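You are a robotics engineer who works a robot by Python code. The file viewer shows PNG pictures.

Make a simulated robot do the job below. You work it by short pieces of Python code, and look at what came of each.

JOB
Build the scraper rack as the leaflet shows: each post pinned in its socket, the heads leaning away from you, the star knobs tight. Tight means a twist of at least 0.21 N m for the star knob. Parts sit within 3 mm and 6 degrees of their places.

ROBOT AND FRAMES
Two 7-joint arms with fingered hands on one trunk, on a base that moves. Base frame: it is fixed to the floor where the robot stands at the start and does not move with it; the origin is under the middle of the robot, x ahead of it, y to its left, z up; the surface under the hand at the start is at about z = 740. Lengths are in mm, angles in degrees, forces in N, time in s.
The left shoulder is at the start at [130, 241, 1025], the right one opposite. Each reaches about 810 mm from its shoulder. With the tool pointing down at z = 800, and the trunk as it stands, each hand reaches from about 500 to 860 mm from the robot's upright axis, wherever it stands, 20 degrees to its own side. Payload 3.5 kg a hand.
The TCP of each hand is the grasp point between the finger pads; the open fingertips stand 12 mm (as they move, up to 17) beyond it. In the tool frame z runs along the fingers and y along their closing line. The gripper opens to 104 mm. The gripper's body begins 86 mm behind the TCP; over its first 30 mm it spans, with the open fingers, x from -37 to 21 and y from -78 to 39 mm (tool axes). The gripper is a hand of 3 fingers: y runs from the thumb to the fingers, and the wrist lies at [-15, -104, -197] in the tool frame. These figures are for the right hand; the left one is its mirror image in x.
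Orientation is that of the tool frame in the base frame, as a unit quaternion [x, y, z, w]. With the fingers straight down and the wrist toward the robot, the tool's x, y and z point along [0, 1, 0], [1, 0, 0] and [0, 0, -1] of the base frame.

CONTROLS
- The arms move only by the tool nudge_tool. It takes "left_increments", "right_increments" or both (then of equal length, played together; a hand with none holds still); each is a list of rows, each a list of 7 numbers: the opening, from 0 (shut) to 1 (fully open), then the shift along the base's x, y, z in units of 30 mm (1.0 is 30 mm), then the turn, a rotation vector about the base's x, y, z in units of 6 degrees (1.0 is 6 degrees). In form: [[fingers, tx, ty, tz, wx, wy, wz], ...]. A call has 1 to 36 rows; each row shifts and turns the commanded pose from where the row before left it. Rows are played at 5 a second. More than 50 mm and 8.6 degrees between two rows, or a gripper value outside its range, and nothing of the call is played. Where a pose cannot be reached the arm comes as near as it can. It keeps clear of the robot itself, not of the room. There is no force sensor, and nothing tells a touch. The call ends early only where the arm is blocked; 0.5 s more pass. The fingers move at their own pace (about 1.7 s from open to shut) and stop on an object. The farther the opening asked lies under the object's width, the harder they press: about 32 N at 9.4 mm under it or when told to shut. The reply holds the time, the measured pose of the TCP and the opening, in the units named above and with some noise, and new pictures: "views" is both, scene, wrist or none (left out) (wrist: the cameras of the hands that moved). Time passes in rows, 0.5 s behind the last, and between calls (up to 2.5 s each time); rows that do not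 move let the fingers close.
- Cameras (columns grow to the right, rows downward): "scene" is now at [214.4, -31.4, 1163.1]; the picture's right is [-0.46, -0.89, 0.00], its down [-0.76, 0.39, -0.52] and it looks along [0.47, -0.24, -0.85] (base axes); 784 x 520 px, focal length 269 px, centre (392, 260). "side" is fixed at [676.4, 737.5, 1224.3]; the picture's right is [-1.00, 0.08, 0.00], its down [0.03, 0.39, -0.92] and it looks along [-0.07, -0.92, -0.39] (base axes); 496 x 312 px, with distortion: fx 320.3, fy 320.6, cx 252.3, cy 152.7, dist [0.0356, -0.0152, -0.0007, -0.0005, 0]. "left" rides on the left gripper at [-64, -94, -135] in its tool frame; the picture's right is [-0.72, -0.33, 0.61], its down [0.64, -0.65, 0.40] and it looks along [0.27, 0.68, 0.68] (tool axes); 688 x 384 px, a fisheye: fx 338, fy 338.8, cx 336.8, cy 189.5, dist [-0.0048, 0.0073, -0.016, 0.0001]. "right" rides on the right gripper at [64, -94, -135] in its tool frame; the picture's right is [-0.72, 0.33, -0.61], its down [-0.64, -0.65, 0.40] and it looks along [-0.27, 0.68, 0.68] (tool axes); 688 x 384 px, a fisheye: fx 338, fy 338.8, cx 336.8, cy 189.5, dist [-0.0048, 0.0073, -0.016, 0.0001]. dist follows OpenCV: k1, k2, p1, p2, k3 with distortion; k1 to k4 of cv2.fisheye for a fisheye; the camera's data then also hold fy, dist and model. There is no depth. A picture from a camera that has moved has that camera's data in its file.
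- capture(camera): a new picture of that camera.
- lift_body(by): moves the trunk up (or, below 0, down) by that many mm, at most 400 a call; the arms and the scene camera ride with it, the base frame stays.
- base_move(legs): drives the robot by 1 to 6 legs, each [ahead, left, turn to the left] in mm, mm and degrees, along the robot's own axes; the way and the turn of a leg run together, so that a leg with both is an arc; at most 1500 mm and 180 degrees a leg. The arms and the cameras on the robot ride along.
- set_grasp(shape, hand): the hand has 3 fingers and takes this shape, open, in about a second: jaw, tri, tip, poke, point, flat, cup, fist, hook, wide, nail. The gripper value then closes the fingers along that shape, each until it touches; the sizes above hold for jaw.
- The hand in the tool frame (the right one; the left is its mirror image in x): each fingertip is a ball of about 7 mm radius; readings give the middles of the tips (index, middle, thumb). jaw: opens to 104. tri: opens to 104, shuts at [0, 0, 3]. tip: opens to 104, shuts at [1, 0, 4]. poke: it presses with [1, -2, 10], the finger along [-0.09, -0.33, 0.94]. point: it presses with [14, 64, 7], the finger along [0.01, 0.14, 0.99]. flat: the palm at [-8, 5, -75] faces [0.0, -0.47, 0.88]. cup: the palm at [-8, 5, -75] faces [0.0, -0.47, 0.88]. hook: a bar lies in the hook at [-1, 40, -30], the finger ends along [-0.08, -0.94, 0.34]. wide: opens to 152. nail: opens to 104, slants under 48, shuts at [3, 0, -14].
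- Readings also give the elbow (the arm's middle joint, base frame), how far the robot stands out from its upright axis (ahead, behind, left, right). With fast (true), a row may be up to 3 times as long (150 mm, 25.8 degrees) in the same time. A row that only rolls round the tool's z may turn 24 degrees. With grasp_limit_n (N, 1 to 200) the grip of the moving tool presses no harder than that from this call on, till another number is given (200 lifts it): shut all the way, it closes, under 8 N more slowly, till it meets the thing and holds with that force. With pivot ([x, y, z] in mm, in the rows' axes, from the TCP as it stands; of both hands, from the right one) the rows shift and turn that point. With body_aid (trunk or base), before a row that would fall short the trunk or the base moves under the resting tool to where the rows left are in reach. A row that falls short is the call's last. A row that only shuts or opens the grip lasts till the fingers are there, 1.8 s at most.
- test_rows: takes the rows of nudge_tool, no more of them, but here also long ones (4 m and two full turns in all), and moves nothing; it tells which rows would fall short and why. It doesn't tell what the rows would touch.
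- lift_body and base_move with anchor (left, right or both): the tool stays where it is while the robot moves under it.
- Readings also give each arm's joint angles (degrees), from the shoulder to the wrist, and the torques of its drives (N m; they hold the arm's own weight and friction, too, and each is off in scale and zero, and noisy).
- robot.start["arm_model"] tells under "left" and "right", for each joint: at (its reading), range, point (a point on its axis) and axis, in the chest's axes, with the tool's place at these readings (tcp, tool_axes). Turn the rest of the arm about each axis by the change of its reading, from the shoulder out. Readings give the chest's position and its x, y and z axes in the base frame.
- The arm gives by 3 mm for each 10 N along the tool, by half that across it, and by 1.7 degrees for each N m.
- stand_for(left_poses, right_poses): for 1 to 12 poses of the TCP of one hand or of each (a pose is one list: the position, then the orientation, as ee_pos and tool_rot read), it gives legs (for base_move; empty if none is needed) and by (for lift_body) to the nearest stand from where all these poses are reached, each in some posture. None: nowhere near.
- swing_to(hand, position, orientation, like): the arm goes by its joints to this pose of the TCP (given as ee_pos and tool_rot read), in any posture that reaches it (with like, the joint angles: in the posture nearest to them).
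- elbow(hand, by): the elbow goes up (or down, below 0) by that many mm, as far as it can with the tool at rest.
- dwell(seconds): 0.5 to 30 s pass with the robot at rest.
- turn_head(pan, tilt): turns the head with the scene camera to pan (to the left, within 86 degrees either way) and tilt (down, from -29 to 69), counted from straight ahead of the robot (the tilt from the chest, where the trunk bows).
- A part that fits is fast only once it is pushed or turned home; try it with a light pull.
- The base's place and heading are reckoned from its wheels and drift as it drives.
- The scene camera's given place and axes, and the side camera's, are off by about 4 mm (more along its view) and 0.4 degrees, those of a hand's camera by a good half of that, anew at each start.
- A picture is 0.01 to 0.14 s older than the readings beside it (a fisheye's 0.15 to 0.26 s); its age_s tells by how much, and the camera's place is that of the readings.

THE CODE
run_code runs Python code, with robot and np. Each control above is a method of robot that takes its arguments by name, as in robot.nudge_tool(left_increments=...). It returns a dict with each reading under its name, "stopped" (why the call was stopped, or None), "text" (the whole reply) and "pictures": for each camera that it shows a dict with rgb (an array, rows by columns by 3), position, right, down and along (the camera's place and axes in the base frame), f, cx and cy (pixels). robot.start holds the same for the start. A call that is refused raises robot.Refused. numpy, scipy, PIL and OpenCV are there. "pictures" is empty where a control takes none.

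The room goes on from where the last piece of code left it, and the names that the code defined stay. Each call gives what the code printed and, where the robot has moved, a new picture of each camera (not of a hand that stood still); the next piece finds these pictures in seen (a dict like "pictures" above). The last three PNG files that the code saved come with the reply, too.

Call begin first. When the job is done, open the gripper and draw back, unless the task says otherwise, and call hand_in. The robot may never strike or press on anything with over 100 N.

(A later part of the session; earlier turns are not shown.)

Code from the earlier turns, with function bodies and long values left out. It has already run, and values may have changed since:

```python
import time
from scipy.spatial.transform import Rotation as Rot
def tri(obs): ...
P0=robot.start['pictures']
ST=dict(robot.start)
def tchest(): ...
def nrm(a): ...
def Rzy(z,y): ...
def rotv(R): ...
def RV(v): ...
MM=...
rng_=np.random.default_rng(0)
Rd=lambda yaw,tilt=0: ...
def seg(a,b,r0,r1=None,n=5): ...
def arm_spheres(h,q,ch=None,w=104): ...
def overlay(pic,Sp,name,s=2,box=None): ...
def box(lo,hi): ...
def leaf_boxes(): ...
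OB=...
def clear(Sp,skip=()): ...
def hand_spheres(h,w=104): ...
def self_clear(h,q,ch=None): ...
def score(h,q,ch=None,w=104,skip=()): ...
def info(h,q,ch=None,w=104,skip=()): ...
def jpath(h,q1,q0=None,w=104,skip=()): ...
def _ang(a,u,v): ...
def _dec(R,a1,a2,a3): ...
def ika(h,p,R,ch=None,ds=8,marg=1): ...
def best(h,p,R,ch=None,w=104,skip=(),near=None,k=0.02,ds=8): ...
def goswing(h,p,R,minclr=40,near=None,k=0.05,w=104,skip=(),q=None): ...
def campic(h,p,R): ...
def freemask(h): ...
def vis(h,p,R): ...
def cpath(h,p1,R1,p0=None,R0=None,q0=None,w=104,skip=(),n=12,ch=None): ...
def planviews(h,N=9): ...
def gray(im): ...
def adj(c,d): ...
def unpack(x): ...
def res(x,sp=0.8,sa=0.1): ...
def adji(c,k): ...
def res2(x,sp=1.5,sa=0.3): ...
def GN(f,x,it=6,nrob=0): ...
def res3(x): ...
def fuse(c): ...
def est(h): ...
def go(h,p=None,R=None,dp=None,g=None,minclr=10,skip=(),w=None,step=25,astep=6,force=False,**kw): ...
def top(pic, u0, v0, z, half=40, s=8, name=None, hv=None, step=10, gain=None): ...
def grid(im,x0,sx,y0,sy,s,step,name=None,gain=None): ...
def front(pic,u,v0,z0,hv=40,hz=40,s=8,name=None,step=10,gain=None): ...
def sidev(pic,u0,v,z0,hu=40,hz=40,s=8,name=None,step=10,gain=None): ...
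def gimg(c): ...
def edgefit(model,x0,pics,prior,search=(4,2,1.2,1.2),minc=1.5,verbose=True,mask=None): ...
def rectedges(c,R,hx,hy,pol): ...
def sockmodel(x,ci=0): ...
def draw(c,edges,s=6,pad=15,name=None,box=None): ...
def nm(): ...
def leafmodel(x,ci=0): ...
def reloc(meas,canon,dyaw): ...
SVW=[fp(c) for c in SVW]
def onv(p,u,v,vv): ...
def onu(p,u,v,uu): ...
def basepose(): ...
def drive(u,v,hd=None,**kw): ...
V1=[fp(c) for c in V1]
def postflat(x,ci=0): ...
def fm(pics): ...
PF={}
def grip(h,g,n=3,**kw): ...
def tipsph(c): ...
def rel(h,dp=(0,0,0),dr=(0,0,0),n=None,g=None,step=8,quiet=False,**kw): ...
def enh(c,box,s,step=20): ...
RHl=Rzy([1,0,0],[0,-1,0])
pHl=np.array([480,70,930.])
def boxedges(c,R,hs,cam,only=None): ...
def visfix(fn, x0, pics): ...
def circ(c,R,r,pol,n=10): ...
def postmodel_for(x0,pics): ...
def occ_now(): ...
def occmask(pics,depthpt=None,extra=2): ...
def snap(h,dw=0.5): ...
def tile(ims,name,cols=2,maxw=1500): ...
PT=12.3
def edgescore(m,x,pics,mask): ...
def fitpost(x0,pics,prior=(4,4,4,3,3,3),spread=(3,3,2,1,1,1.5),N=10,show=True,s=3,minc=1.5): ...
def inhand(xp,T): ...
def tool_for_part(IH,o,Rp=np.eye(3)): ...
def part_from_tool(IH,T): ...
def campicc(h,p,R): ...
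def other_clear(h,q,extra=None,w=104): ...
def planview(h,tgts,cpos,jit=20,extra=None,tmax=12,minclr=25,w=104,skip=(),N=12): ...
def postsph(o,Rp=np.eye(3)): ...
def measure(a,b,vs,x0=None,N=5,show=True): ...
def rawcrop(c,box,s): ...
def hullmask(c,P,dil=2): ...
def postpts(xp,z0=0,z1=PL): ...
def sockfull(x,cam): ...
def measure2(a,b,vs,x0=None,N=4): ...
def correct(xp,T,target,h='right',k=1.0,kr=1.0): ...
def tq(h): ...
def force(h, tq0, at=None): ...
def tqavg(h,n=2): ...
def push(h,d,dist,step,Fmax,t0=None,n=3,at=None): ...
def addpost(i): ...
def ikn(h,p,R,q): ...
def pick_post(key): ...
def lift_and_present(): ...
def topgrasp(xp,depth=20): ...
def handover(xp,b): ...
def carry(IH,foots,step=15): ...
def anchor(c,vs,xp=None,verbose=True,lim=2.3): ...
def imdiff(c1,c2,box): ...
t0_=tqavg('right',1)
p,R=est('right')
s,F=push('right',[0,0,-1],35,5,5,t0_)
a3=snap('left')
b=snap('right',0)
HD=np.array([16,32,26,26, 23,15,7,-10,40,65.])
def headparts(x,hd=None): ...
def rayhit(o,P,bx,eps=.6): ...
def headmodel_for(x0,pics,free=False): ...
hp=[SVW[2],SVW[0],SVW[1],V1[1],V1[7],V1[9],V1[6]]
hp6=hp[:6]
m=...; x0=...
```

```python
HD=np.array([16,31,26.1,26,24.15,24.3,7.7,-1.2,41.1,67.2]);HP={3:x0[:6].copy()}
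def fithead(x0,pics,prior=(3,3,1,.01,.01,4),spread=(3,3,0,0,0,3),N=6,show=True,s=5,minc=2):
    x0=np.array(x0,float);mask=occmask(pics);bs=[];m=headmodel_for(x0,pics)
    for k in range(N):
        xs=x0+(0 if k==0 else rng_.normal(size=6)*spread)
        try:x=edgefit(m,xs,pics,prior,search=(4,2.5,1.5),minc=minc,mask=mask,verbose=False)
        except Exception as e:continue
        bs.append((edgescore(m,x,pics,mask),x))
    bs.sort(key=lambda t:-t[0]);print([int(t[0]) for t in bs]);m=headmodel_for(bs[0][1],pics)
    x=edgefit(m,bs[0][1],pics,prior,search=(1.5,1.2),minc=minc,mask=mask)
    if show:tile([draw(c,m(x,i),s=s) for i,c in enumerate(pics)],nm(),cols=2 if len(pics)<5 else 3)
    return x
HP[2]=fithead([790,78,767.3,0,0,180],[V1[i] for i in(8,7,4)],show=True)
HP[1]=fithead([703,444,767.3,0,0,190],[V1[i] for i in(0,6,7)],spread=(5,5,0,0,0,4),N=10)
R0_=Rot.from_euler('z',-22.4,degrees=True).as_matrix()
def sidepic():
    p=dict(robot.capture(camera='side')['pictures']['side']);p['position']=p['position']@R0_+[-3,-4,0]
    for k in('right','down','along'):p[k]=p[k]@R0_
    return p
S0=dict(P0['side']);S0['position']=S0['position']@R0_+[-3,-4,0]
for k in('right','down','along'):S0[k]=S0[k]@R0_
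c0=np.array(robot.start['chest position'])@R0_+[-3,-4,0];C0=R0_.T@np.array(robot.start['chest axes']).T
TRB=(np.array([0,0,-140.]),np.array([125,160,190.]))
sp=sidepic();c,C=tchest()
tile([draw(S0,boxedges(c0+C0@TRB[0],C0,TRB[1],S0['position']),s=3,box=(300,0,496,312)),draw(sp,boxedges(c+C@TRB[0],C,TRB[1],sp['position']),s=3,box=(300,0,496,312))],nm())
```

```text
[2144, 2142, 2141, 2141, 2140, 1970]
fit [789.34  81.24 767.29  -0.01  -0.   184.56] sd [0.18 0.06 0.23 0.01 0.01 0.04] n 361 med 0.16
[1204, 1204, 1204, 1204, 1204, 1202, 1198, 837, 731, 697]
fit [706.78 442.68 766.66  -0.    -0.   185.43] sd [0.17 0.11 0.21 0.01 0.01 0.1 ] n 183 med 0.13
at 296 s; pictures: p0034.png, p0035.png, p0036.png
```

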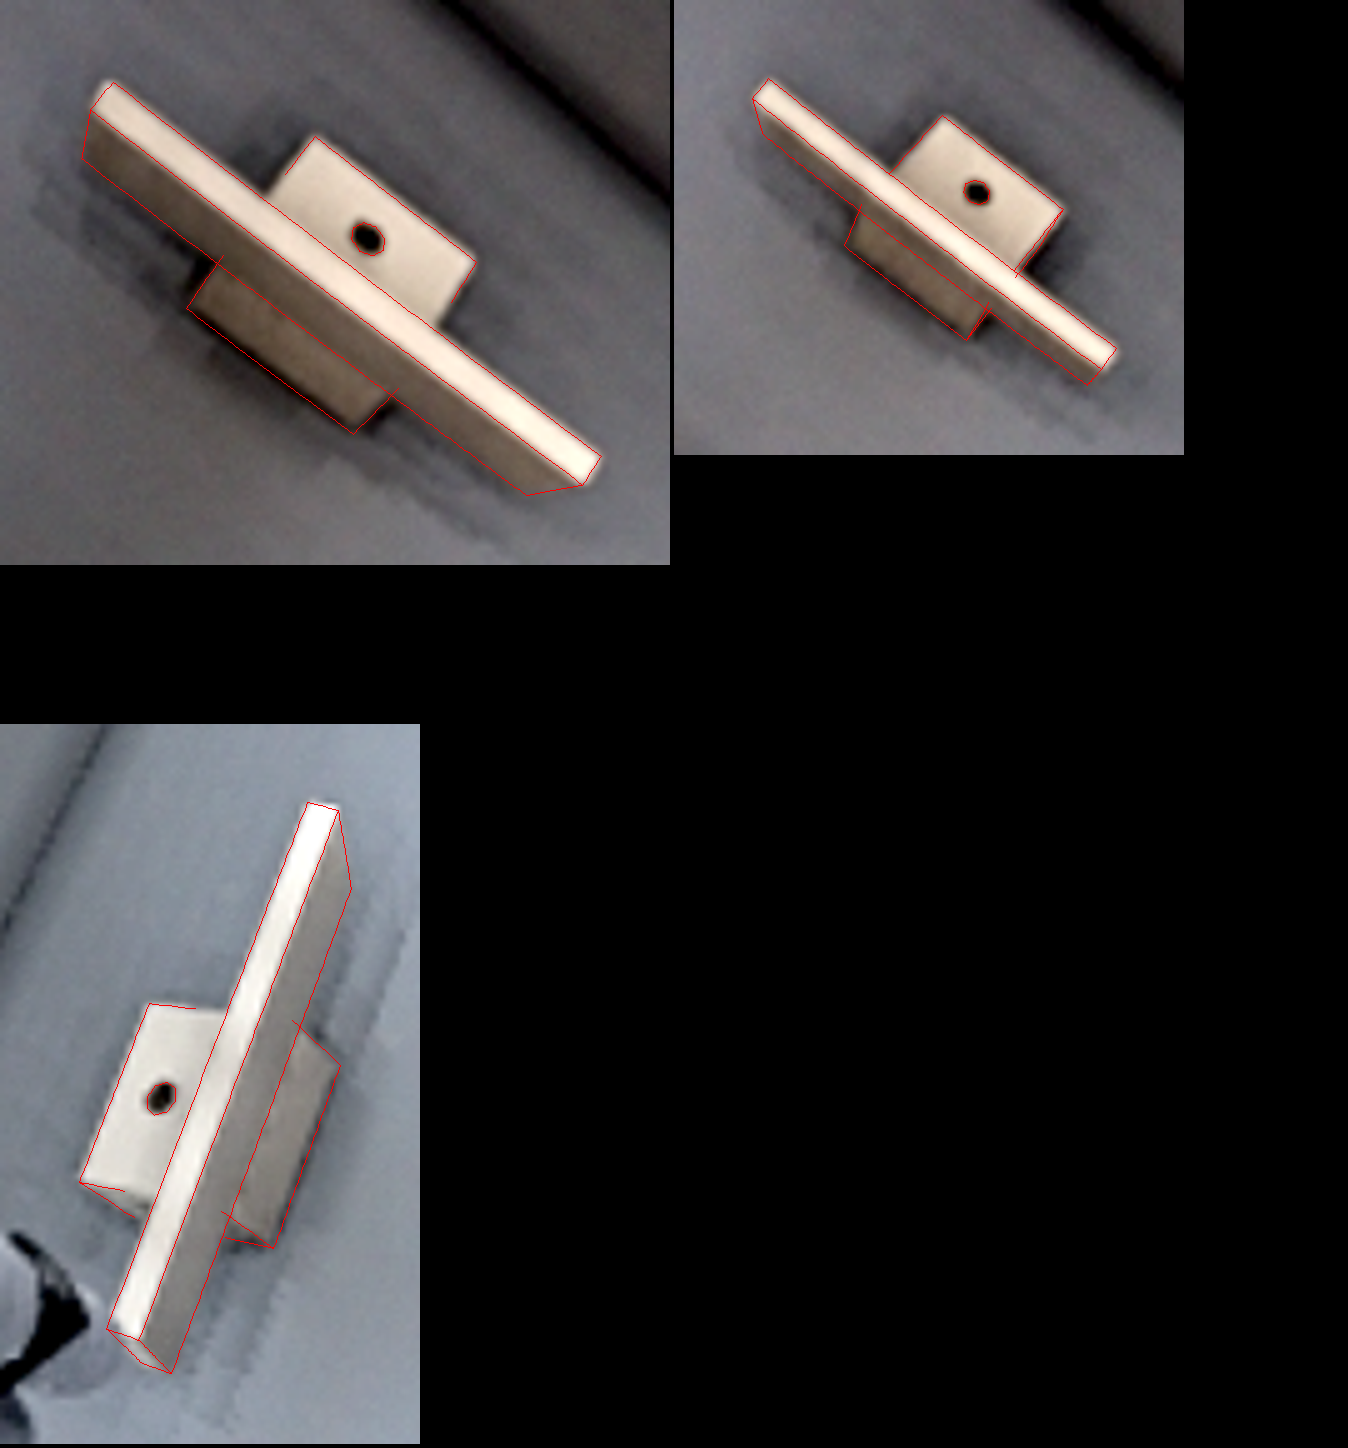

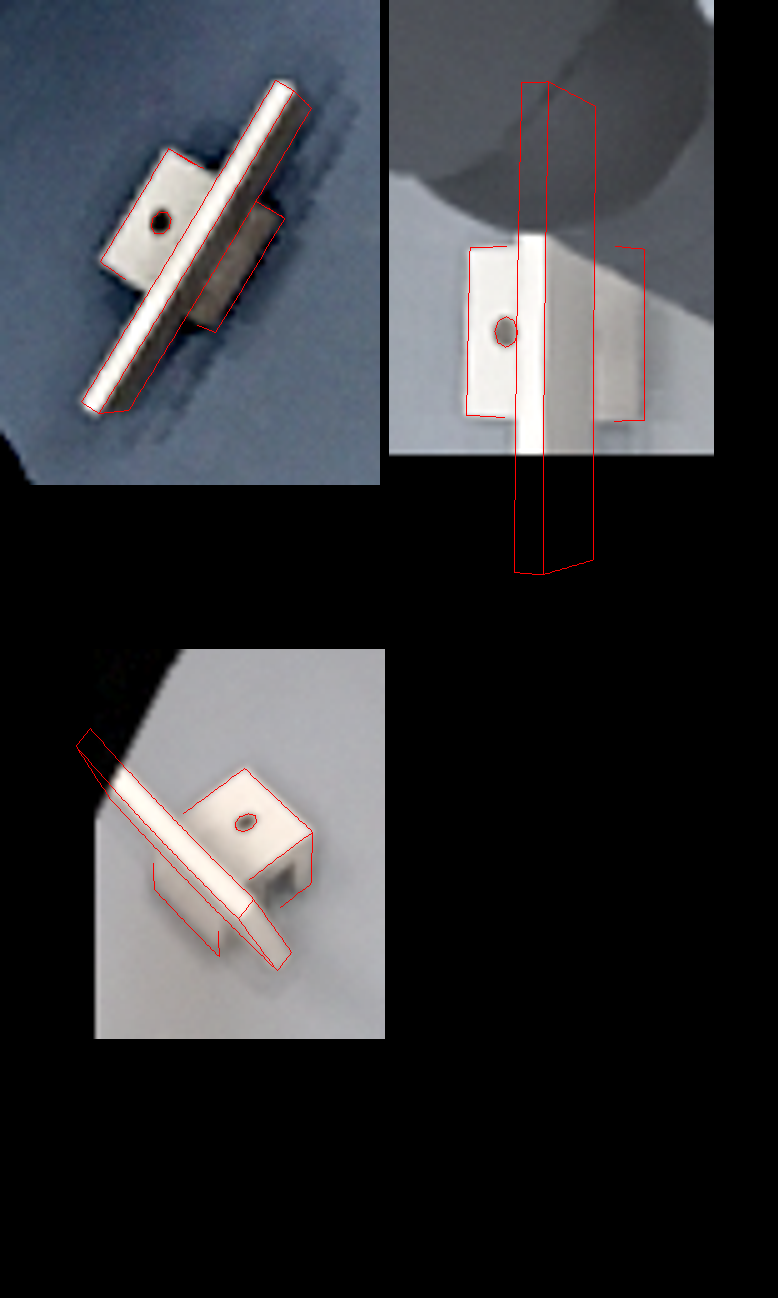

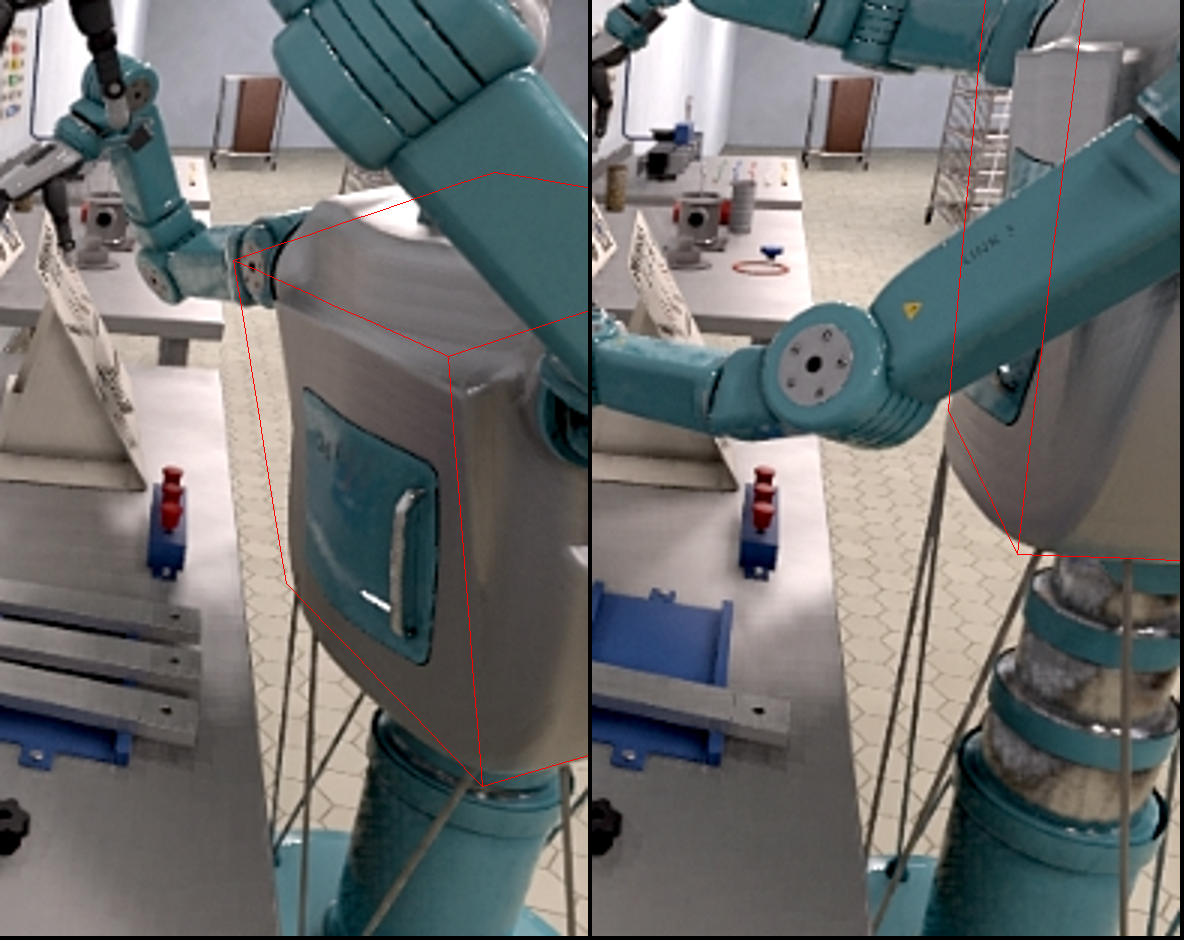

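```python
def chest_for(u,v,hd,zc):
    pit=np.clip(17.96+(1030.4-zc)*0.0586,0,30);Rz=RV([0,0,hd]);return np.array([u,v,0.])+Rz@[360*np.sin(np.radians(pit)),0,0]+[0,0,zc],Rz@RV([0,pit,0])
def trunk_clear(ch):
    c,C=ch;P=np.array([[x,y,z,0] for x in(-115,115) for y in(-150,0,150) for z in np.linspace(-330,50,12)],float);P[:,:3]=P[:,:3]@C.T+c
    return clear(P)[0]
def bladegrasp(x,tau=0,off=0,flip=False,s=26):
    o=np.array(x[:3]);R=RV(x[3:6]);Rb=R@RV([0,HD[5],0])
    p=o+R@[HD[4],0,0]+Rb@[HD[6]/2,off,s];y=Rb[:,0]*(-1 if flip else 1)
    return p,Rzy(-Rb[:,2]*np.cos(np.radians(tau))+Rb[:,1]*np.sin(np.radians(tau)),y)
def standsearch(h,poses,us=(10,),vs=range(-700,700,100),hds=(0,-25,-45,25,45),zs=(1050,1130,1220),w=40,skip=(),top=5,tmax=60):
    out=[];t0=time.time();Sh=MM[h]['p'][1]
    for u in us:
      for v in vs:
        for hd in hds:
          for zc in zs:
            ch=chest_for(u,v,hd,zc);s=ch[0]+ch[1]@Sh
            Ws=[p+R@[15 if h=='left' else -15,-104,-197] for p,R in poses]
            if not all(270<np.linalg.norm(W-s)<565 for W in Ws):continue
            tc=trunk_clear(ch)
            if tc<15 or time.time()-t0>tmax:continue
            sc=[];qs=[]
            for p,R in poses:
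                q=best(h,p,R,ch,w=w,skip=skip,ds=20)
                if q is None:break
                qs.append(q);sc.append(min(score(h,q,ch,w,skip),3*clear(arm_spheres(h,q,ch,w)[29:],skip)[0]))
            else:out.append((min(sc),(u,v,hd,zc),qs,ch,tc))
    out.sort(key=lambda t:-t[0])
    for sc,st,qs,ch,tc in out[:top]:
        print(round(sc),st,'trunk',tc)
        for q in qs:print('    ',info(h,q,ch,w,skip))
    return out
addpost(2)
for tau,off in((0,0),(20,-20)):
    g3=bladegrasp(HP[3],tau,off);print(g3[0],g3[1][:,2],g3[1][:,1]);standsearch('left',[g3],top=3,hds=(0,-25,-45),tmax=20)
```

```text
[ 793.87 -198.72  789.46] [-0.02  0.41 -0.91] [ 0.05 -0.91 -0.41]
56 (10, -200, -45, 1050) trunk 25.9
     q=[105, 63, -94, 52, 103, -77, -54] m=38 hand=(27.6, 'table', 0) arm=(21.0, 'leaf', 4) self=245 el=[ 563.  -51. 1036.]
54 (10, -300, -45, 1050) trunk 25.9
     q=[122, 28, 122, 54, -114, -74, -117] m=25 hand=(27.4, 'table', 0) arm=(19.0, 'leaf', 4) self=182 el=[ 559. -279. 1097.]
44 (10, -400, -45, 1050) trunk 25.9
     q=[124, 43, 125, 45, -123, -76, -121] m=22 hand=(27.4, 'table', 0) arm=(14.6, 'leaf', 4) self=220 el=[ 566. -302. 1090.]
[ 773.89 -199.78  789.46] [ 0.32  0.4  -0.86] [ 0.05 -0.91 -0.41]
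64 (10, -500, -45, 1130) trunk 54.4
     q=[106, 45, 121, 60, 93, 66, 18] m=26 hand=(13.4, 'post2', 27) arm=(37.7, 'post2', 13) self=227 el=[ 549. -375. 1123.]
64 (10, -400, -45, 1050) trunk 25.9
     q=[136, 30, 119, 83, 79, 57, 19] m=28 hand=(13.5, 'post2', 27) arm=(37.0, 'stud2', 12) self=193 el=[ 548. -351. 1153.]
63 (10, -500, -45, 1050) trunk 25.9
     q=[144, 48, 117, 69, 64, 57, 20] m=26 hand=(13.5, 'post2', 27) arm=(36.7, 'stud2', 12) self=238 el=[ 546. -356. 1145.]
at 296 s; pictures: none, as the robot has not moved
```

```python
del OB['post2'],OB['stud2']
for tau,off in((20,-20),(35,-30),(50,-40)):
    g3=bladegrasp(HP[3],tau,off);print(tau,g3[0],g3[1][:,2],g3[1][:,1]);standsearch('left',[g3],vs=range(-400,100,75),top=3,hds=(0,-20,-40),zs=(1080,1150,1220),tmax=20)
```

```text
20 [ 773.89 -199.78  789.46] [ 0.32  0.4  -0.86] [ 0.05 -0.91 -0.41]
75 (10, -400, -40, 1080) trunk 35.5
     q=[122, 22, 121, 79, 89, 60, 21] m=26 hand=(25.8, 'table', 0) arm=(62.6, 'leaf', 5) self=166 el=[ 540. -353. 1139.]
75 (10, -325, -40, 1150) trunk 73.4
     q=[102, 12, 121, 70, 102, 58, 32] m=26 hand=(25.8, 'table', 0) arm=(62.9, 'leaf', 8) self=146 el=[ 510. -318. 1135.]
75 (10, -325, -40, 1220) trunk 143.3
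     q=[65, 60, -82, 50, 96, -43, -71] m=48 hand=(25.9, 'table', 0) arm=(60.3, 'leaf', 9) self=238 el=[ 487.  -89. 1127.]
35 [ 763.91 -200.31  789.46] [ 0.55  0.37 -0.75] [ 0.05 -0.91 -0.41]
75 (10, -250, -20, 1080) trunk 57.2
     q=[102, 43, -102, 78, 71, -48, -40] m=45 hand=(24.9, 'table', 0) arm=(61.9, 'leaf', 10) self=198 el=[ 487.   27. 1055.]
75 (10, -250, -40, 1220) trunk 141.1
     q=[79, 59, -111, 69, 66, -25, -32] m=36 hand=(24.9, 'table', 0) arm=(70.9, 'leaf', 11) self=237 el=[ 498.  -26. 1153.]
75 (10, -175, -20, 1080) trunk 57.2
     q=[78, 26, -57, 69, 46, -69, -50] m=46 hand=(24.9, 'table', 0) arm=(62.4, 'leaf', 10) self=159 el=[478.  29. 961.]
50 [ 753.92 -200.84  789.46] [ 0.75  0.3  -0.59] [ 0.05 -0.91 -0.41]
75 (10, 50, -40, 1080) trunk 35.5
     q=[60, 11, -21, 72, 1, -73, -57] m=34 hand=(24.3, 'table', 0) arm=(60.9, 'leaf', 12) self=111 el=[456.  50. 882.]
75 (10, -100, -40, 1080) trunk 35.5
     q=[44, 39, -21, 99, 21, -75, -51] m=40 hand=(24.3, 'table', 0) arm=(59.7, 'post1', 9) self=186 el=[475.  60. 876.]
75 (10, -175, -40, 1080) trunk 35.5
     q=[30, 42, -4, 107, 25, -75, -60] m=37 hand=(24.3, 'table', 0) arm=(59.4, 'leaf', 12) self=199 el=[445.  35. 864.]
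at 296 s; pictures: none, as the robot has not moved
```

```python
addpost(2)
for tau,off in((10,0),(20,10)):
    g3=bladegrasp(HP[3],tau,off);print(tau,g3[0]);standsearch('left',[g3],us=(20,),vs=range(-500,0,100),top=3,hds=(-45,-60,-75),zs=(1100,1160,1220),tmax=15)
print('knob2')
for yaw,tilt in((0,0),(0,15),(40,0)):
    print(yaw,tilt);standsearch('right',[(np.array([831,-526,763.]),Rd(yaw,tilt))],us=(20,),vs=range(-800,-300,100),top=2,hds=(30,50,70),zs=(1100,1180),tmax=10)
print('head2')
for tau,off in((-45,45),(45,-45)):
    g=bladegrasp(HP[2],tau,off,flip=True);print(g[0],g[1][:,2]);standsearch('left',[g],us=(15,),vs=range(-100,400,100),top=2,hds=(0,-25),zs=(1100,1220),tmax=10)
del OB['post2'],OB['stud2']
```

```text
10 [ 793.87 -198.72  789.46]
75 (20, -400, -60, 1100) trunk 26.6
     q=[143, 63, 118, 59, -129, -56, -139] m=27 hand=(26.5, 'table', 0) arm=(63.8, 'stud2', 11) self=265 el=[ 573. -316. 1156.]
75 (20, -200, -75, 1100) trunk 39.2
     q=[132, 55, 113, 72, -107, -57, -139] m=33 hand=(26.5, 'table', 0) arm=(60.9, 'stud2', 11) self=250 el=[ 568. -309. 1157.]
74 (20, -300, -60, 1100) trunk 26.6
     q=[131, 47, 123, 71, -114, -54, -140] m=24 hand=(26.5, 'table', 0) arm=(64.0, 'stud2', 11) self=231 el=[ 574. -306. 1166.]
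20 [ 803.85 -198.19  789.46]
74 (20, -400, -60, 1100) trunk 26.6
     q=[129, 57, 114, 68, 80, 58, 18] m=33 hand=(25.8, 'table', 0) arm=(57.5, 'stud2', 12) self=254 el=[ 579. -356. 1147.]
74 (20, -300, -75, 1100) trunk 39.2
     q=[137, 64, 102, 72, 85, 59, 19] m=33 hand=(25.8, 'table', 0) arm=(57.0, 'stud2', 12) self=269 el=[ 578. -354. 1147.]
72 (20, -400, -60, 1160) trunk 78.4
     q=[91, 52, 121, 61, 106, 68, 21] m=26 hand=(25.8, 'table', 0) arm=(54.1, 'post2', 12) self=243 el=[ 570. -369. 1115.]
knob2
0 0
75 (20, -800, 70, 1100) trunk 61.4
     q=[44, 41, 11, 64, 3, -77, 44] m=38 hand=(12.0, 'table', 0) arm=(66.9, 'tableR', 6) self=203 el=[ 520. -724.  916.]
75 (20, -700, 50, 1100) trunk 30.9
     q=[56, 30, -7, 62, 3, -76, 42] m=39 hand=(12.0, 'table', 0) arm=(68.9, 'leaf', 9) self=168 el=[ 511. -715.  919.]
0 15
75 (20, -800, 50, 1100) trunk 38.2
     q=[62, 16, -12, 49, -22, -63, 56] m=39 hand=(6.1, 'table', 14) arm=(61.8, 'leaf', 10) self=133 el=[ 485. -742.  923.]
75 (20, -800, 70, 1100) trunk 61.4
     q=[36, 59, -21, 75, 11, -71, 78] m=44 hand=(6.1, 'table', 14) arm=(74.2, 'post3', 14) self=244 el=[ 551. -788.  956.]
40 0
75 (20, -800, 70, 1100) trunk 61.4
     q=[39, 45, 20, 61, 32, -66, -4] m=49 hand=(12.0, 'table', 0) arm=(63.3, 'tableR', 6) self=217 el=[ 528. -755.  920.]
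75 (20, -700, 50, 1100) trunk 30.9
     q=[54, 35, -1, 59, 32, -66, -8] m=49 hand=(12.0, 'table', 0) arm=(69.1, 'tableR', 6) self=184 el=[ 521. -745.  924.]
head2
[754.68  33.33 789.4 ] [ 0.23  0.73 -0.64]
-4 (15, -100, -25, 1100) trunk 48.4
     q=[44, 18, -24, 79, -47, -88, 36] m=27 hand=(-2.3, 'post2', 26) arm=(-1.4, 'post2', 14) self=114 el=[399.  76. 857.]
-4 (15, 0, -25, 1100) trunk 48.4
     q=[55, 5, -30, 61, -51, -90, 43] m=25 hand=(-2.3, 'post2', 26) arm=(-1.4, 'post2', 14) self=86 el=[414.  94. 884.]
[747.53 123.04 789.4 ] [ 0.35 -0.68 -0.64]
75 (15, -100, 0, 1100) trunk 99.9
     q=[90, 39, -117, 58, -111, -23, -112] m=30 hand=(29.2, 'table', 14) arm=(65.3, 'posts', 14) self=190 el=[ 362.  308. 1023.]
75 (15, 0, -25, 1220) trunk 140.4
     q=[42, 49, -69, 50, -120, -24, -125] m=44 hand=(29.2, 'table', 14) arm=(65.3, 'posts', 14) self=206 el=[ 383.  324. 1044.]
at 296 s; pictures: none, as the robot has not moved
```

```python
go('right',[520,-150,1130],Rd(0));
p0,R0=est('left');R1=RV([0,0,-20])@RHl;p1=np.array([451,200,921.])
go('left',p0+(p1-p0)*.4,RV(rotv(R1@R0.T)*.4)@R0,step=12,astep=4);go('left',p1,R1,step=20)
OB['posts']=box([275,268,740],[530,325,770])
x=PF['A'];Rg=Rd(-90+x[3])
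q=ikn('left',[420,280,930],Rg,[58,53,-61,110,93,-67,-44])
r=goswing('left',[420,280,930],Rg,q=q,minclr=30)
if r is not None:a=pick_post('A')
```

```text
r at [ 519.2 -149.3 1130.6] err [-0.8  0.7  0.6] [-0.2 -0.1  0. ] w 39.1 q [108, 52, -84, 117, 69, -85, 65] clr (91.4, 'stud3', 7)
l at [512.6 -13.  942.6] err [-1.3 -0.4  0.1] [ 0.1  0.1 -0.1] w 30.2 q [30, 19, -51, 89, -56, 27, -23] clr (31.4, 'leaf', 12)
l at [452.  199.9 921.9] err [ 1.  -0.1  0.9] [ 0.2 -0.2  0.1] w 30.2 q [-2, 45, -26, 111, -37, 26, -20] clr (59.7, 'posts', 27)
q=[57, 60, -58, 107, 101, -70, -57] m=37 hand=(150.6, 'posts', 14) arm=(317.0, 'posts', 14) self=232 el=[ 211.  545. 1128.] path (62.0, 'posts', 27)
l at [397.1 294.6 829.2] err [ 0.2 -1.  -0.8] [ 0.2  0.1 -0.1] w 52.0 q [43, 58, -59, 101, 96, -61, -68] clr (49.3, 'posts', 0)
l width 52.0 tips [[-6.5, 34.5, 3.8], [10.8, 34.4, 4.4], [-0.9, -34.6, 2.8]] None
l at [396.9 296.1 793. ] w 52.0 tq [8.14, 5.31, 4.7, 2.39, 0.59, 0.13, 0.0]
fit [395.36 295.8  768.22  -2.69 219.55  39.96] sd [0.05 0.06 0.01 0.06 0.01 0.01] n 42 med 0.24
[396.87 295.58   0.  ] [396.86 295.74   0.  ]
l at [394.7 296.3 765.2] w 52.0 tq [7.95, 5.08, 4.57, 2.77, 0.4, 0.16, 0.07]
[395.52 296.12 765.14] [[387.43 261.98 761.19   7.  ]
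 [404.71 261.28 760.56   7.  ]
 [396.21 330.74 762.5    7.  ]]
at 315 s; pictures: scene, right, left, side
```

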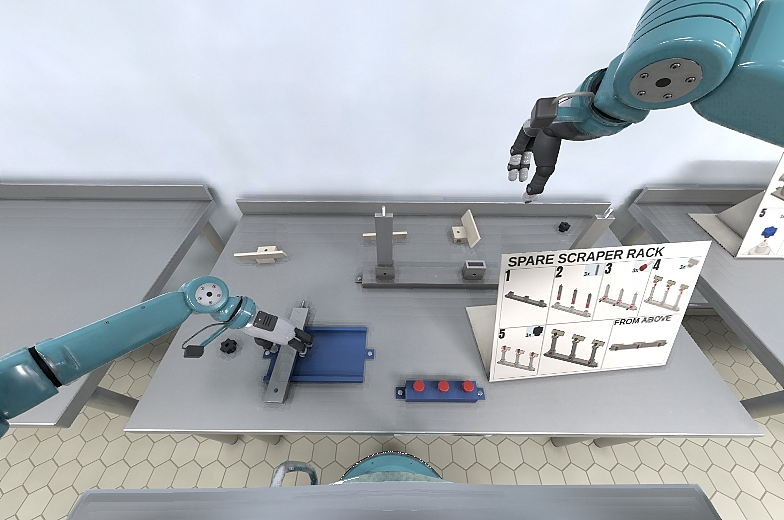

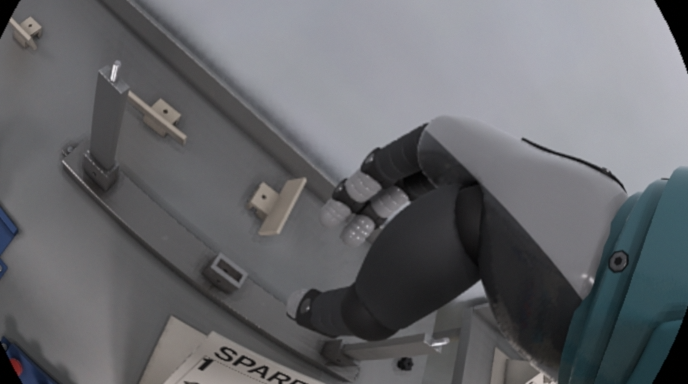

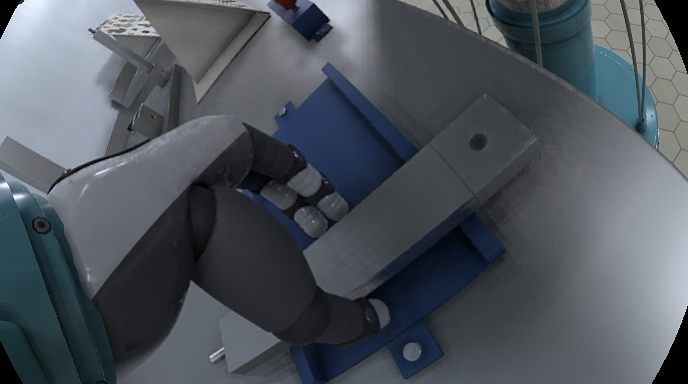

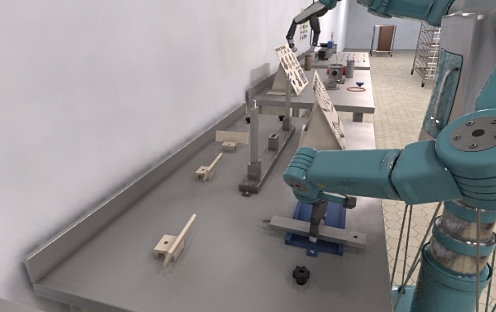

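```python
def lift_and_present():
    grip('left',0,n=2);rel('left',[0,0,15],step=4)
    assert 25<ST['left_gripper_width']<38
    p,R=est('left')
    go('left',[400,p[1],860],R,step=12,force=True);go('left',[430,150,930],Rd(-90),step=15,w=40)
    go('left',pHl,RHl,step=15,astep=4,w=40)
    assert 25<ST['left_gripper_width']<38
    go('right',[483,70,1110],Rd(0),g=40/104,minclr=20)
    a=snap('left');b=snap('right',0)
    xp=fitpost(np.r_[a['T'][0]+[3,3,-111],1,1,1],[a,b],spread=(2,2,2,1,1,2),N=8)
    return a,b,xp
a,b,xp=lift_and_present();del OB['posts']
```

```text
l width 29.2 tips [[-4.8, 24.1, 3.7], [11.8, 24.4, 4.4], [0.9, -23.8, 3.4]] None
l at [395.6 295.9 779.9] w 28.9 tq [9.29, 5.77, 5.5, 3.39, 0.85, 0.15, 0.11]
l at [401.  296.5 859.3] err [ 1.   0.6 -0.7] [-0.1  0.  -0. ] w 28.5 q [45, 60, -57, 104, 98, -64, -65] clr (5.6, 'posts', 7)
l at [429.5 150.  930.5] err [-0.5 -0.   0.5] [-0.3 -0.1  0.3] w 28.4 q [59, 41, -62, 108, 85, -68, -35] clr (85.0, 'posts', 0)
l at [480.4  68.6 929.8] err [ 0.4 -1.4 -0.2] [0.1 0.  0. ] w 27.9 q [14, 26, -55, 112, -57, -21, -13] clr (86.0, 'cradle', 27)
r at [ 483.4   70.9 1108.9] err [ 0.4  0.9 -1.1] [-0.1 -0.1  0.2] w 39.1 q [106, 13, -85, 106, 64, -96, 91] clr (112.3, 'leaf', 14)
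[985, 985, 985, 983, 982, 777, 638, 606]
fit [483.33  71.08 821.03   0.99   0.29   1.16] sd [0.22 0.16 0.06 0.05 0.06 0.17] n 107 med 0.24
at 331 s; pictures: scene, right, left, side, p0037.png
```

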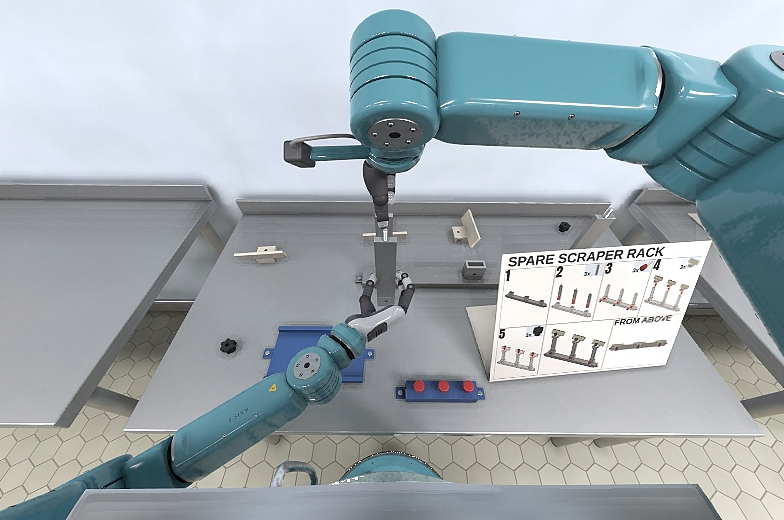

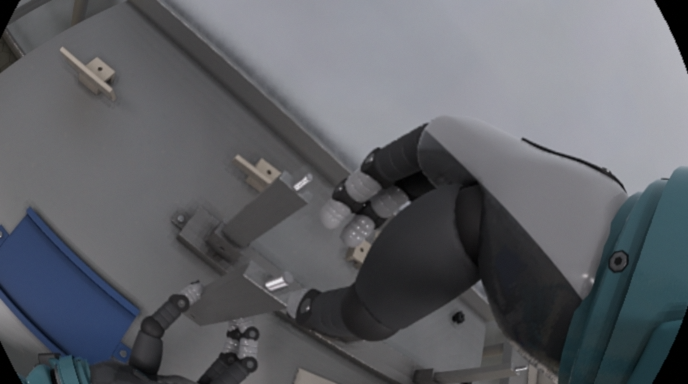

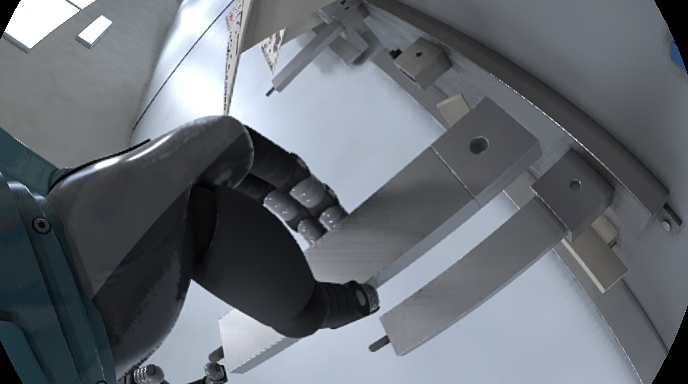

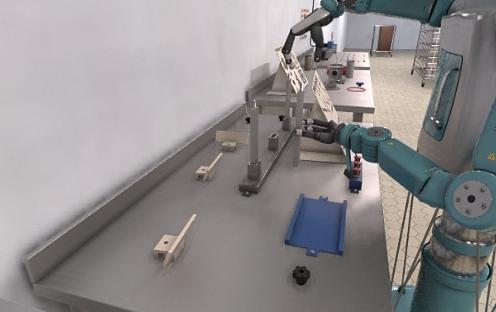

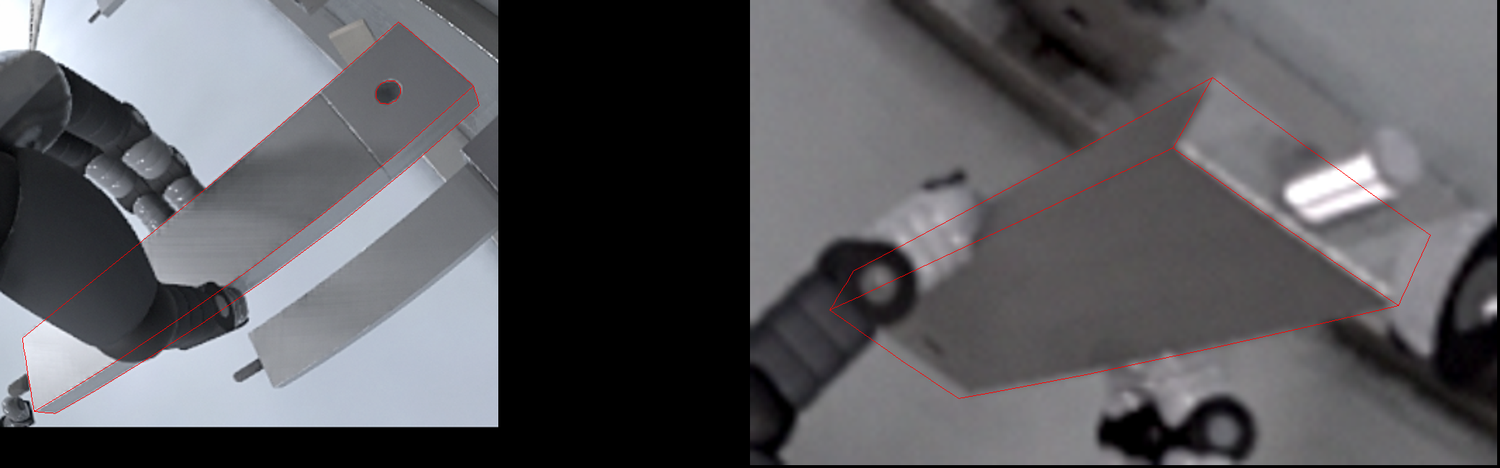

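```python
a,b,xp=handover(xp,b);IH=inhand(xp,b['T'])
carry(IH,[[520,-20,845],[615,-70,845],[615,-171,845],[615,-171,826]])
ex_=postsph([615,-171,826]);ex_[:,3]=35
grip('left',0.3,n=2)
vw=planview('left',[[615,-171,816],[615,-171,870]],[560,30,870],jit=20,extra=ex_,tmax=25,w=31,minclr=30)
```

```text
r at [ 484.9   67.5 1067.4] w 39.1 tq [12.27, 1.09, 5.58, -0.86, -0.65, 0.11, 0.08]
r at [ 485.9   68.1 1022.8] w 39.1 tq [12.42, 0.41, 5.73, 0.02, -0.67, 0.09, 0.17]
r at [ 485.5   69.  1019.3] w 39.1 tq [12.37, -0.47, 5.63, -0.31, -0.67, 0.04, 0.12]
r width 4.6 tips [[5.0, 9.3, 4.3], [-13.1, 8.5, 4.3], [-1.1, -12.7, 1.8]] None
3.3 [[4.9, 8.3, 4.0], [-14.8, 7.6, 3.5], [-1.1, -12.7, 1.8]]
l width 70.6 tips [[-6.1, 41.8, 3.8], [11.0, 42.6, 4.4], [0.0, -43.7, 2.3]] None
l at [445.4  68.8 931.9] w 70.6 tq [4.29, -0.18, 1.8, 5.72, -0.36, 0.33, 0.05]
l at [448.7 200.2 920.1] err [-1.3  0.2  0.1] [0.2 0.1 0.1] w 100.8 q [-7, 36, -16, 111, -55, 33, -7] clr (76.0, 'cradle', 27)
[319, 316, 312, 300, 277, 267, 265, 259, 248, 156]
fit [475.6   74.9  818.25  -0.24  -0.17   5.15] sd [0.14 0.28 0.1  0.07 0.05 0.26] n 33 med 0.25
(array([  3.66,  -9.22, 200.25]), array([[ 0.07,  1.  ,  0.02],
       [ 1.  , -0.07, -0.01],
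       [-0.01,  0.02, -1.  ]])) 0.5
post clr (76.0, 'cradle', 0)
r at [ 529.5  -30.1 1044.9] err [-1.1 -1.9 -0.1] [ 0.1 -0.2  0.1] w 0.0 q [99, 30, -91, 110, 56, -86, 86] clr (78.7, 'stud1', 3)
post clr (69.1, 'sock2', 0)
r at [ 626.3  -75.9 1044.7] err [ 0.7  2.3 -0.4] [-0.2  0.  -0.3] w 0.0 q [99, 30, -91, 88, 59, -74, 68] clr (106.0, 'post1', 0)
post clr (28.9, 'sock2', 0)
r at [ 627.1 -179.2 1045.3] err [ 1.6 -0.1  0.3] [0.4 0.3 0.3] w 0.0 q [98, 45, -90, 91, 63, -68, 56] clr (116.8, 'leaf', 15)
post clr (10.0, 'sock2', 0)
r at [ 623.9 -179.1 1026.6] err [-1.7  0.   0.5] [-0.  -0.2 -0.3] w 0.0 q [96, 45, -91, 92, 60, -67, 59] clr (108.4, 'leaf', 17)
l width 28.7 tips [[-6.1, 22.0, 4.8], [11.2, 22.6, 4.2], [0.2, -23.6, 2.5]] None
38 view [ 505. -145.  879.] [ 0.42 -0.91 -0.02] [-0.78 -0.35 -0.52] {'q': array([ 48.88,  -7.98, -53.2 ,  44.33, -76.95,  55.79, -24.94]), 'clr': (32.4, 'post1', 27), 'm': 15, 'err': np.float64(0.1), 'self': 29} other 54
at 352 s; pictures: scene, right, left, side, p0038.png
```

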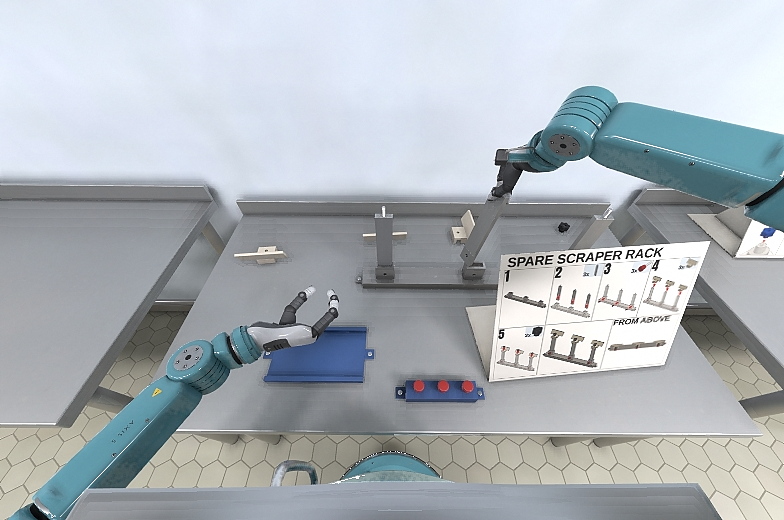

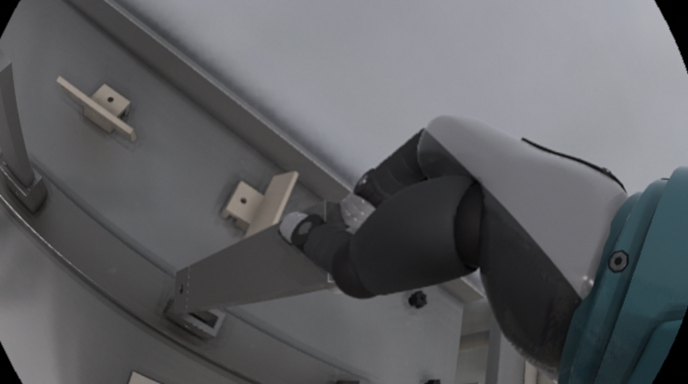

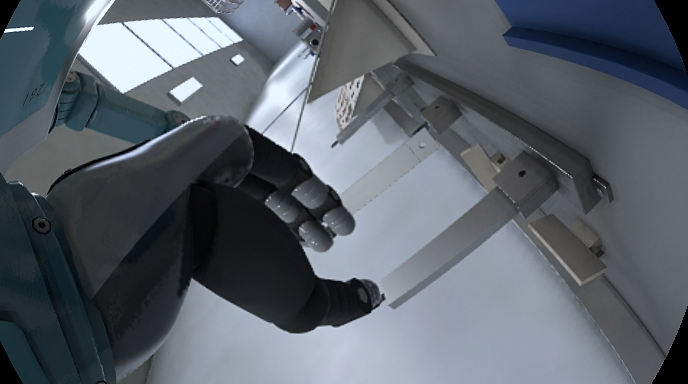

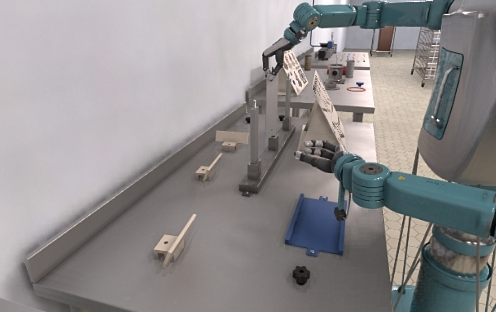

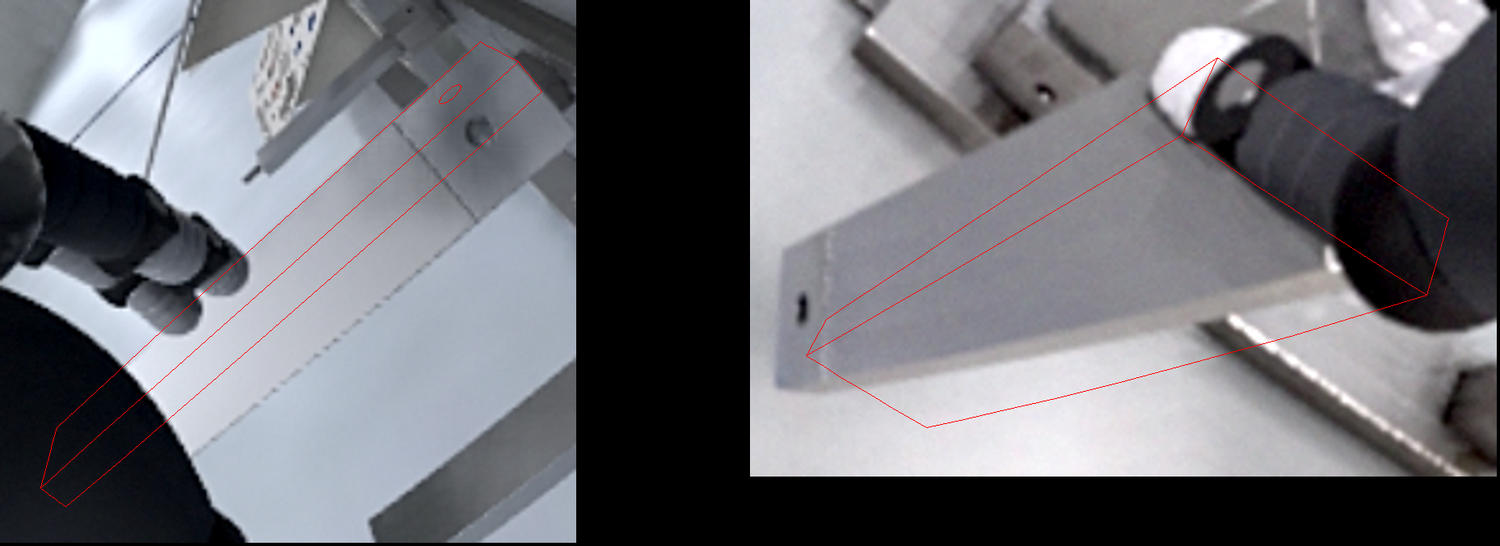

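```python
a=snap('left',0);b=snap('right',0);print(b['tips'],b['w'],b['T'])
enh(b,(150,150,420,350),5,step=10);enh(a,(300,80,480,240),6,step=10)
```

```text
[[  3.4   8.7   4.8]
 [-10.   -8.1  -3.7]
 [ 23.6   0.3  -2.8]] 0.0 (array([ 624.16, -179.19, 1026.07]), array([[ 0.07,  1.  , -0.01],
       [ 1.  , -0.07,  0.02],
       [ 0.02, -0.01, -1.  ]]))
at 352 s; pictures: p0039.png, p0040.png
```

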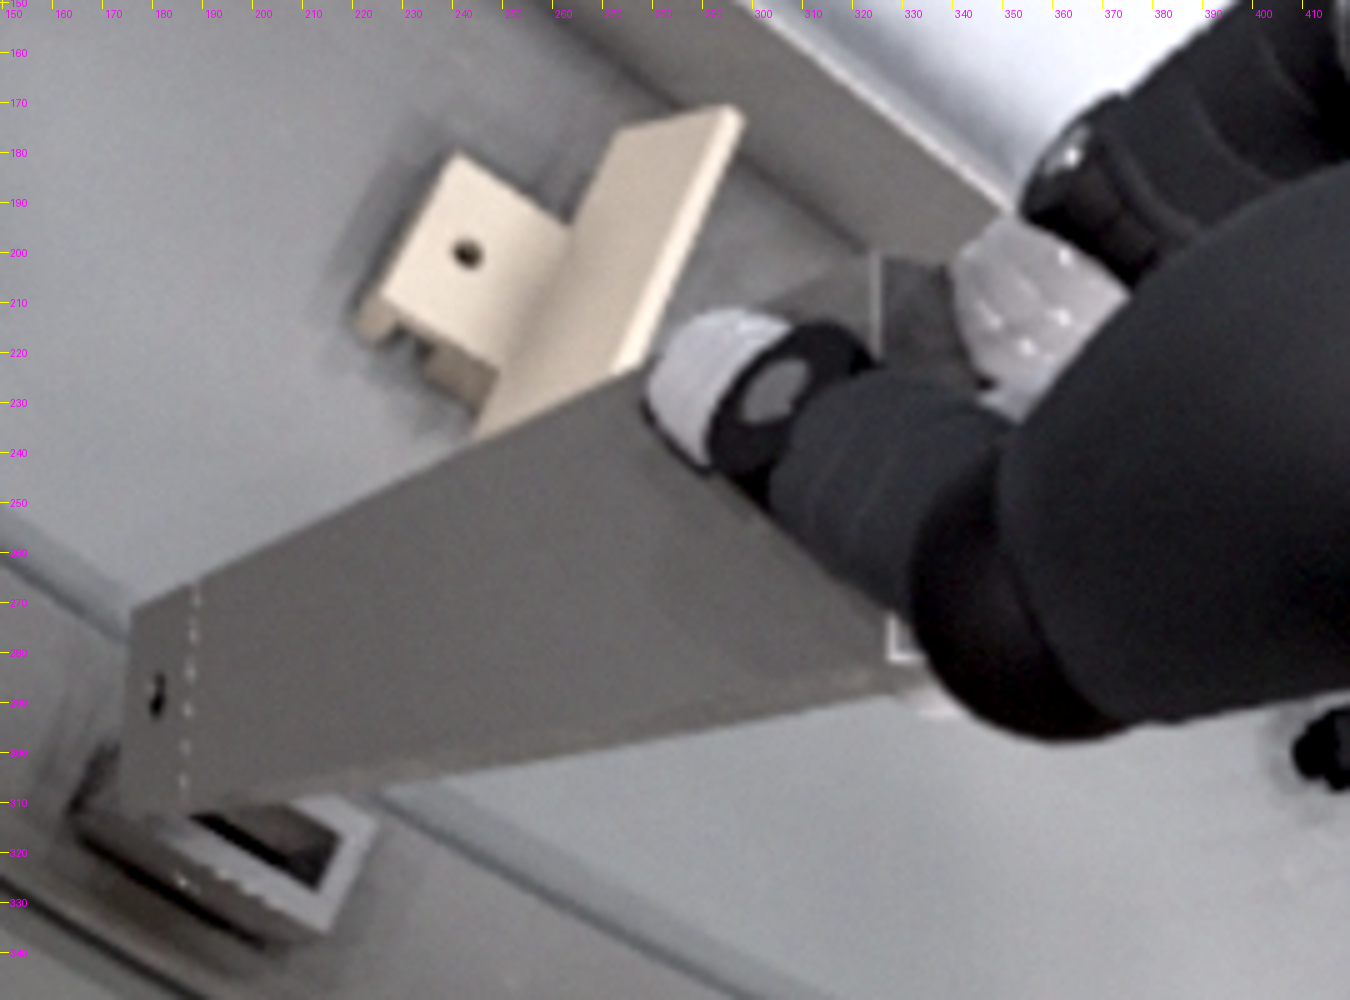

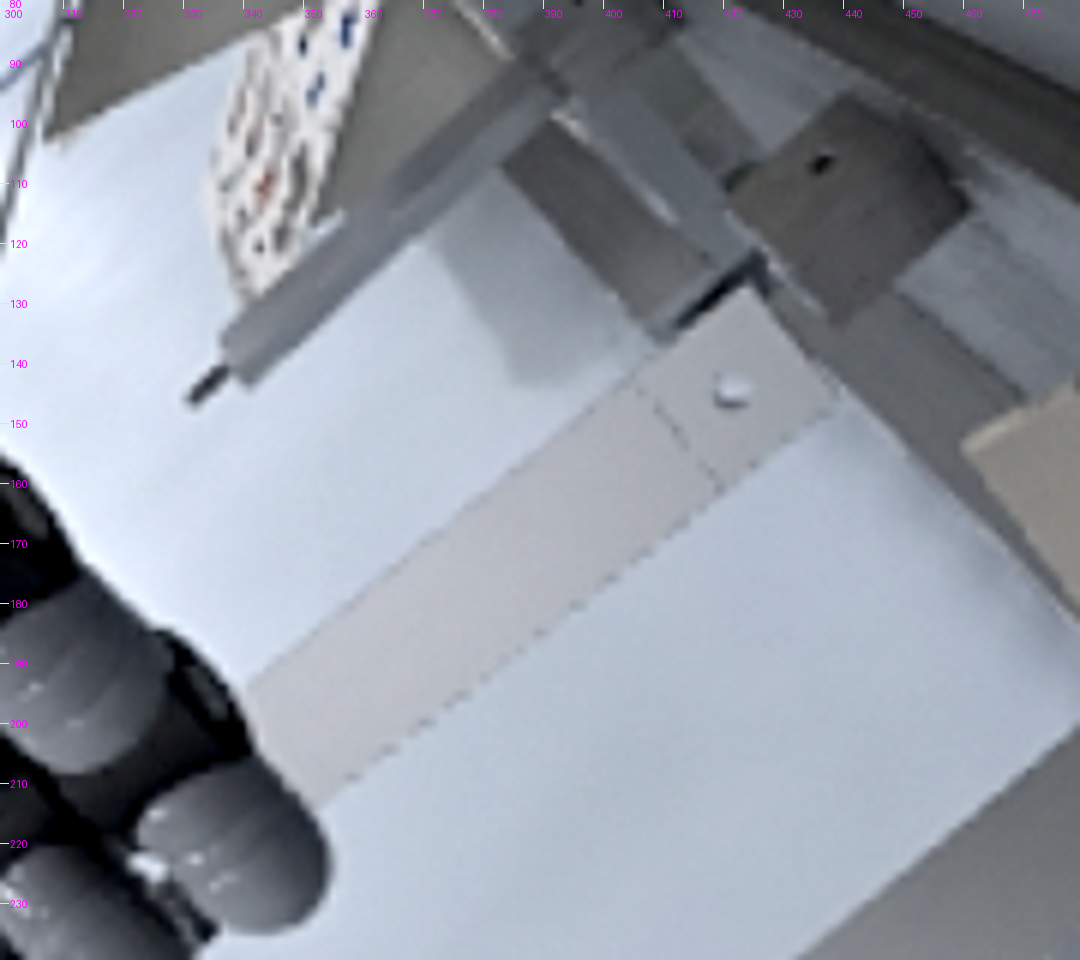

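```python
c1,e1=tri([(b,176,272),(a,439,146)]);c2,e2=tri([(b,173,312),(a,423,127)]);print(c1,e1,c2,e2)
Y=nrm(c1-c2);yaw=np.degrees(np.arctan2(-Y[0],Y[1]));Xn=RV([0,0,yaw])@[1,0,0];foot=(c1+c2)/2+Xn*PT/2
topc=b['T'][0]+b['T'][1]@[10,-4,-20];Z=nrm(topc-foot);Xn=nrm(Xn-Z*(Z@Xn));Rp=np.stack([Xn,np.cross(Z,Xn),Z],1);print(yaw,foot,topc,np.linalg.norm(topc-foot))
xp=fitpost(np.r_[foot,rotv(Rp)],[a,b],spread=(1.5,1.5,1,1,1,3),N=10);IH=inhand(xp,b['T']);print(IH)
```

```text
[ 634.56 -130.63  828.94] [0.2, 0.2] [ 598.4  -146.95  828.36] [0.2, 0.2]
-65.71059575166048 [ 619.01 -144.39  828.65] [ 621.03 -169.29 1046.27] 219.05237919226616
[922, 910, 910, 910, 910, 910, 909, 909, 902, 869]
fit [ 619.57 -143.83  827.7     6.08    5.3   -66.27] sd [0.11 0.08 0.13 0.05 0.1  0.3 ] n 107 med 0.32
(array([ 31.36,  -5.83, 199.01]), array([[-0.88,  0.47, -0.11],
       [ 0.47,  0.88,  0.02],
       [ 0.11, -0.03, -0.99]]))
at 352 s; pictures: p0041.png
```

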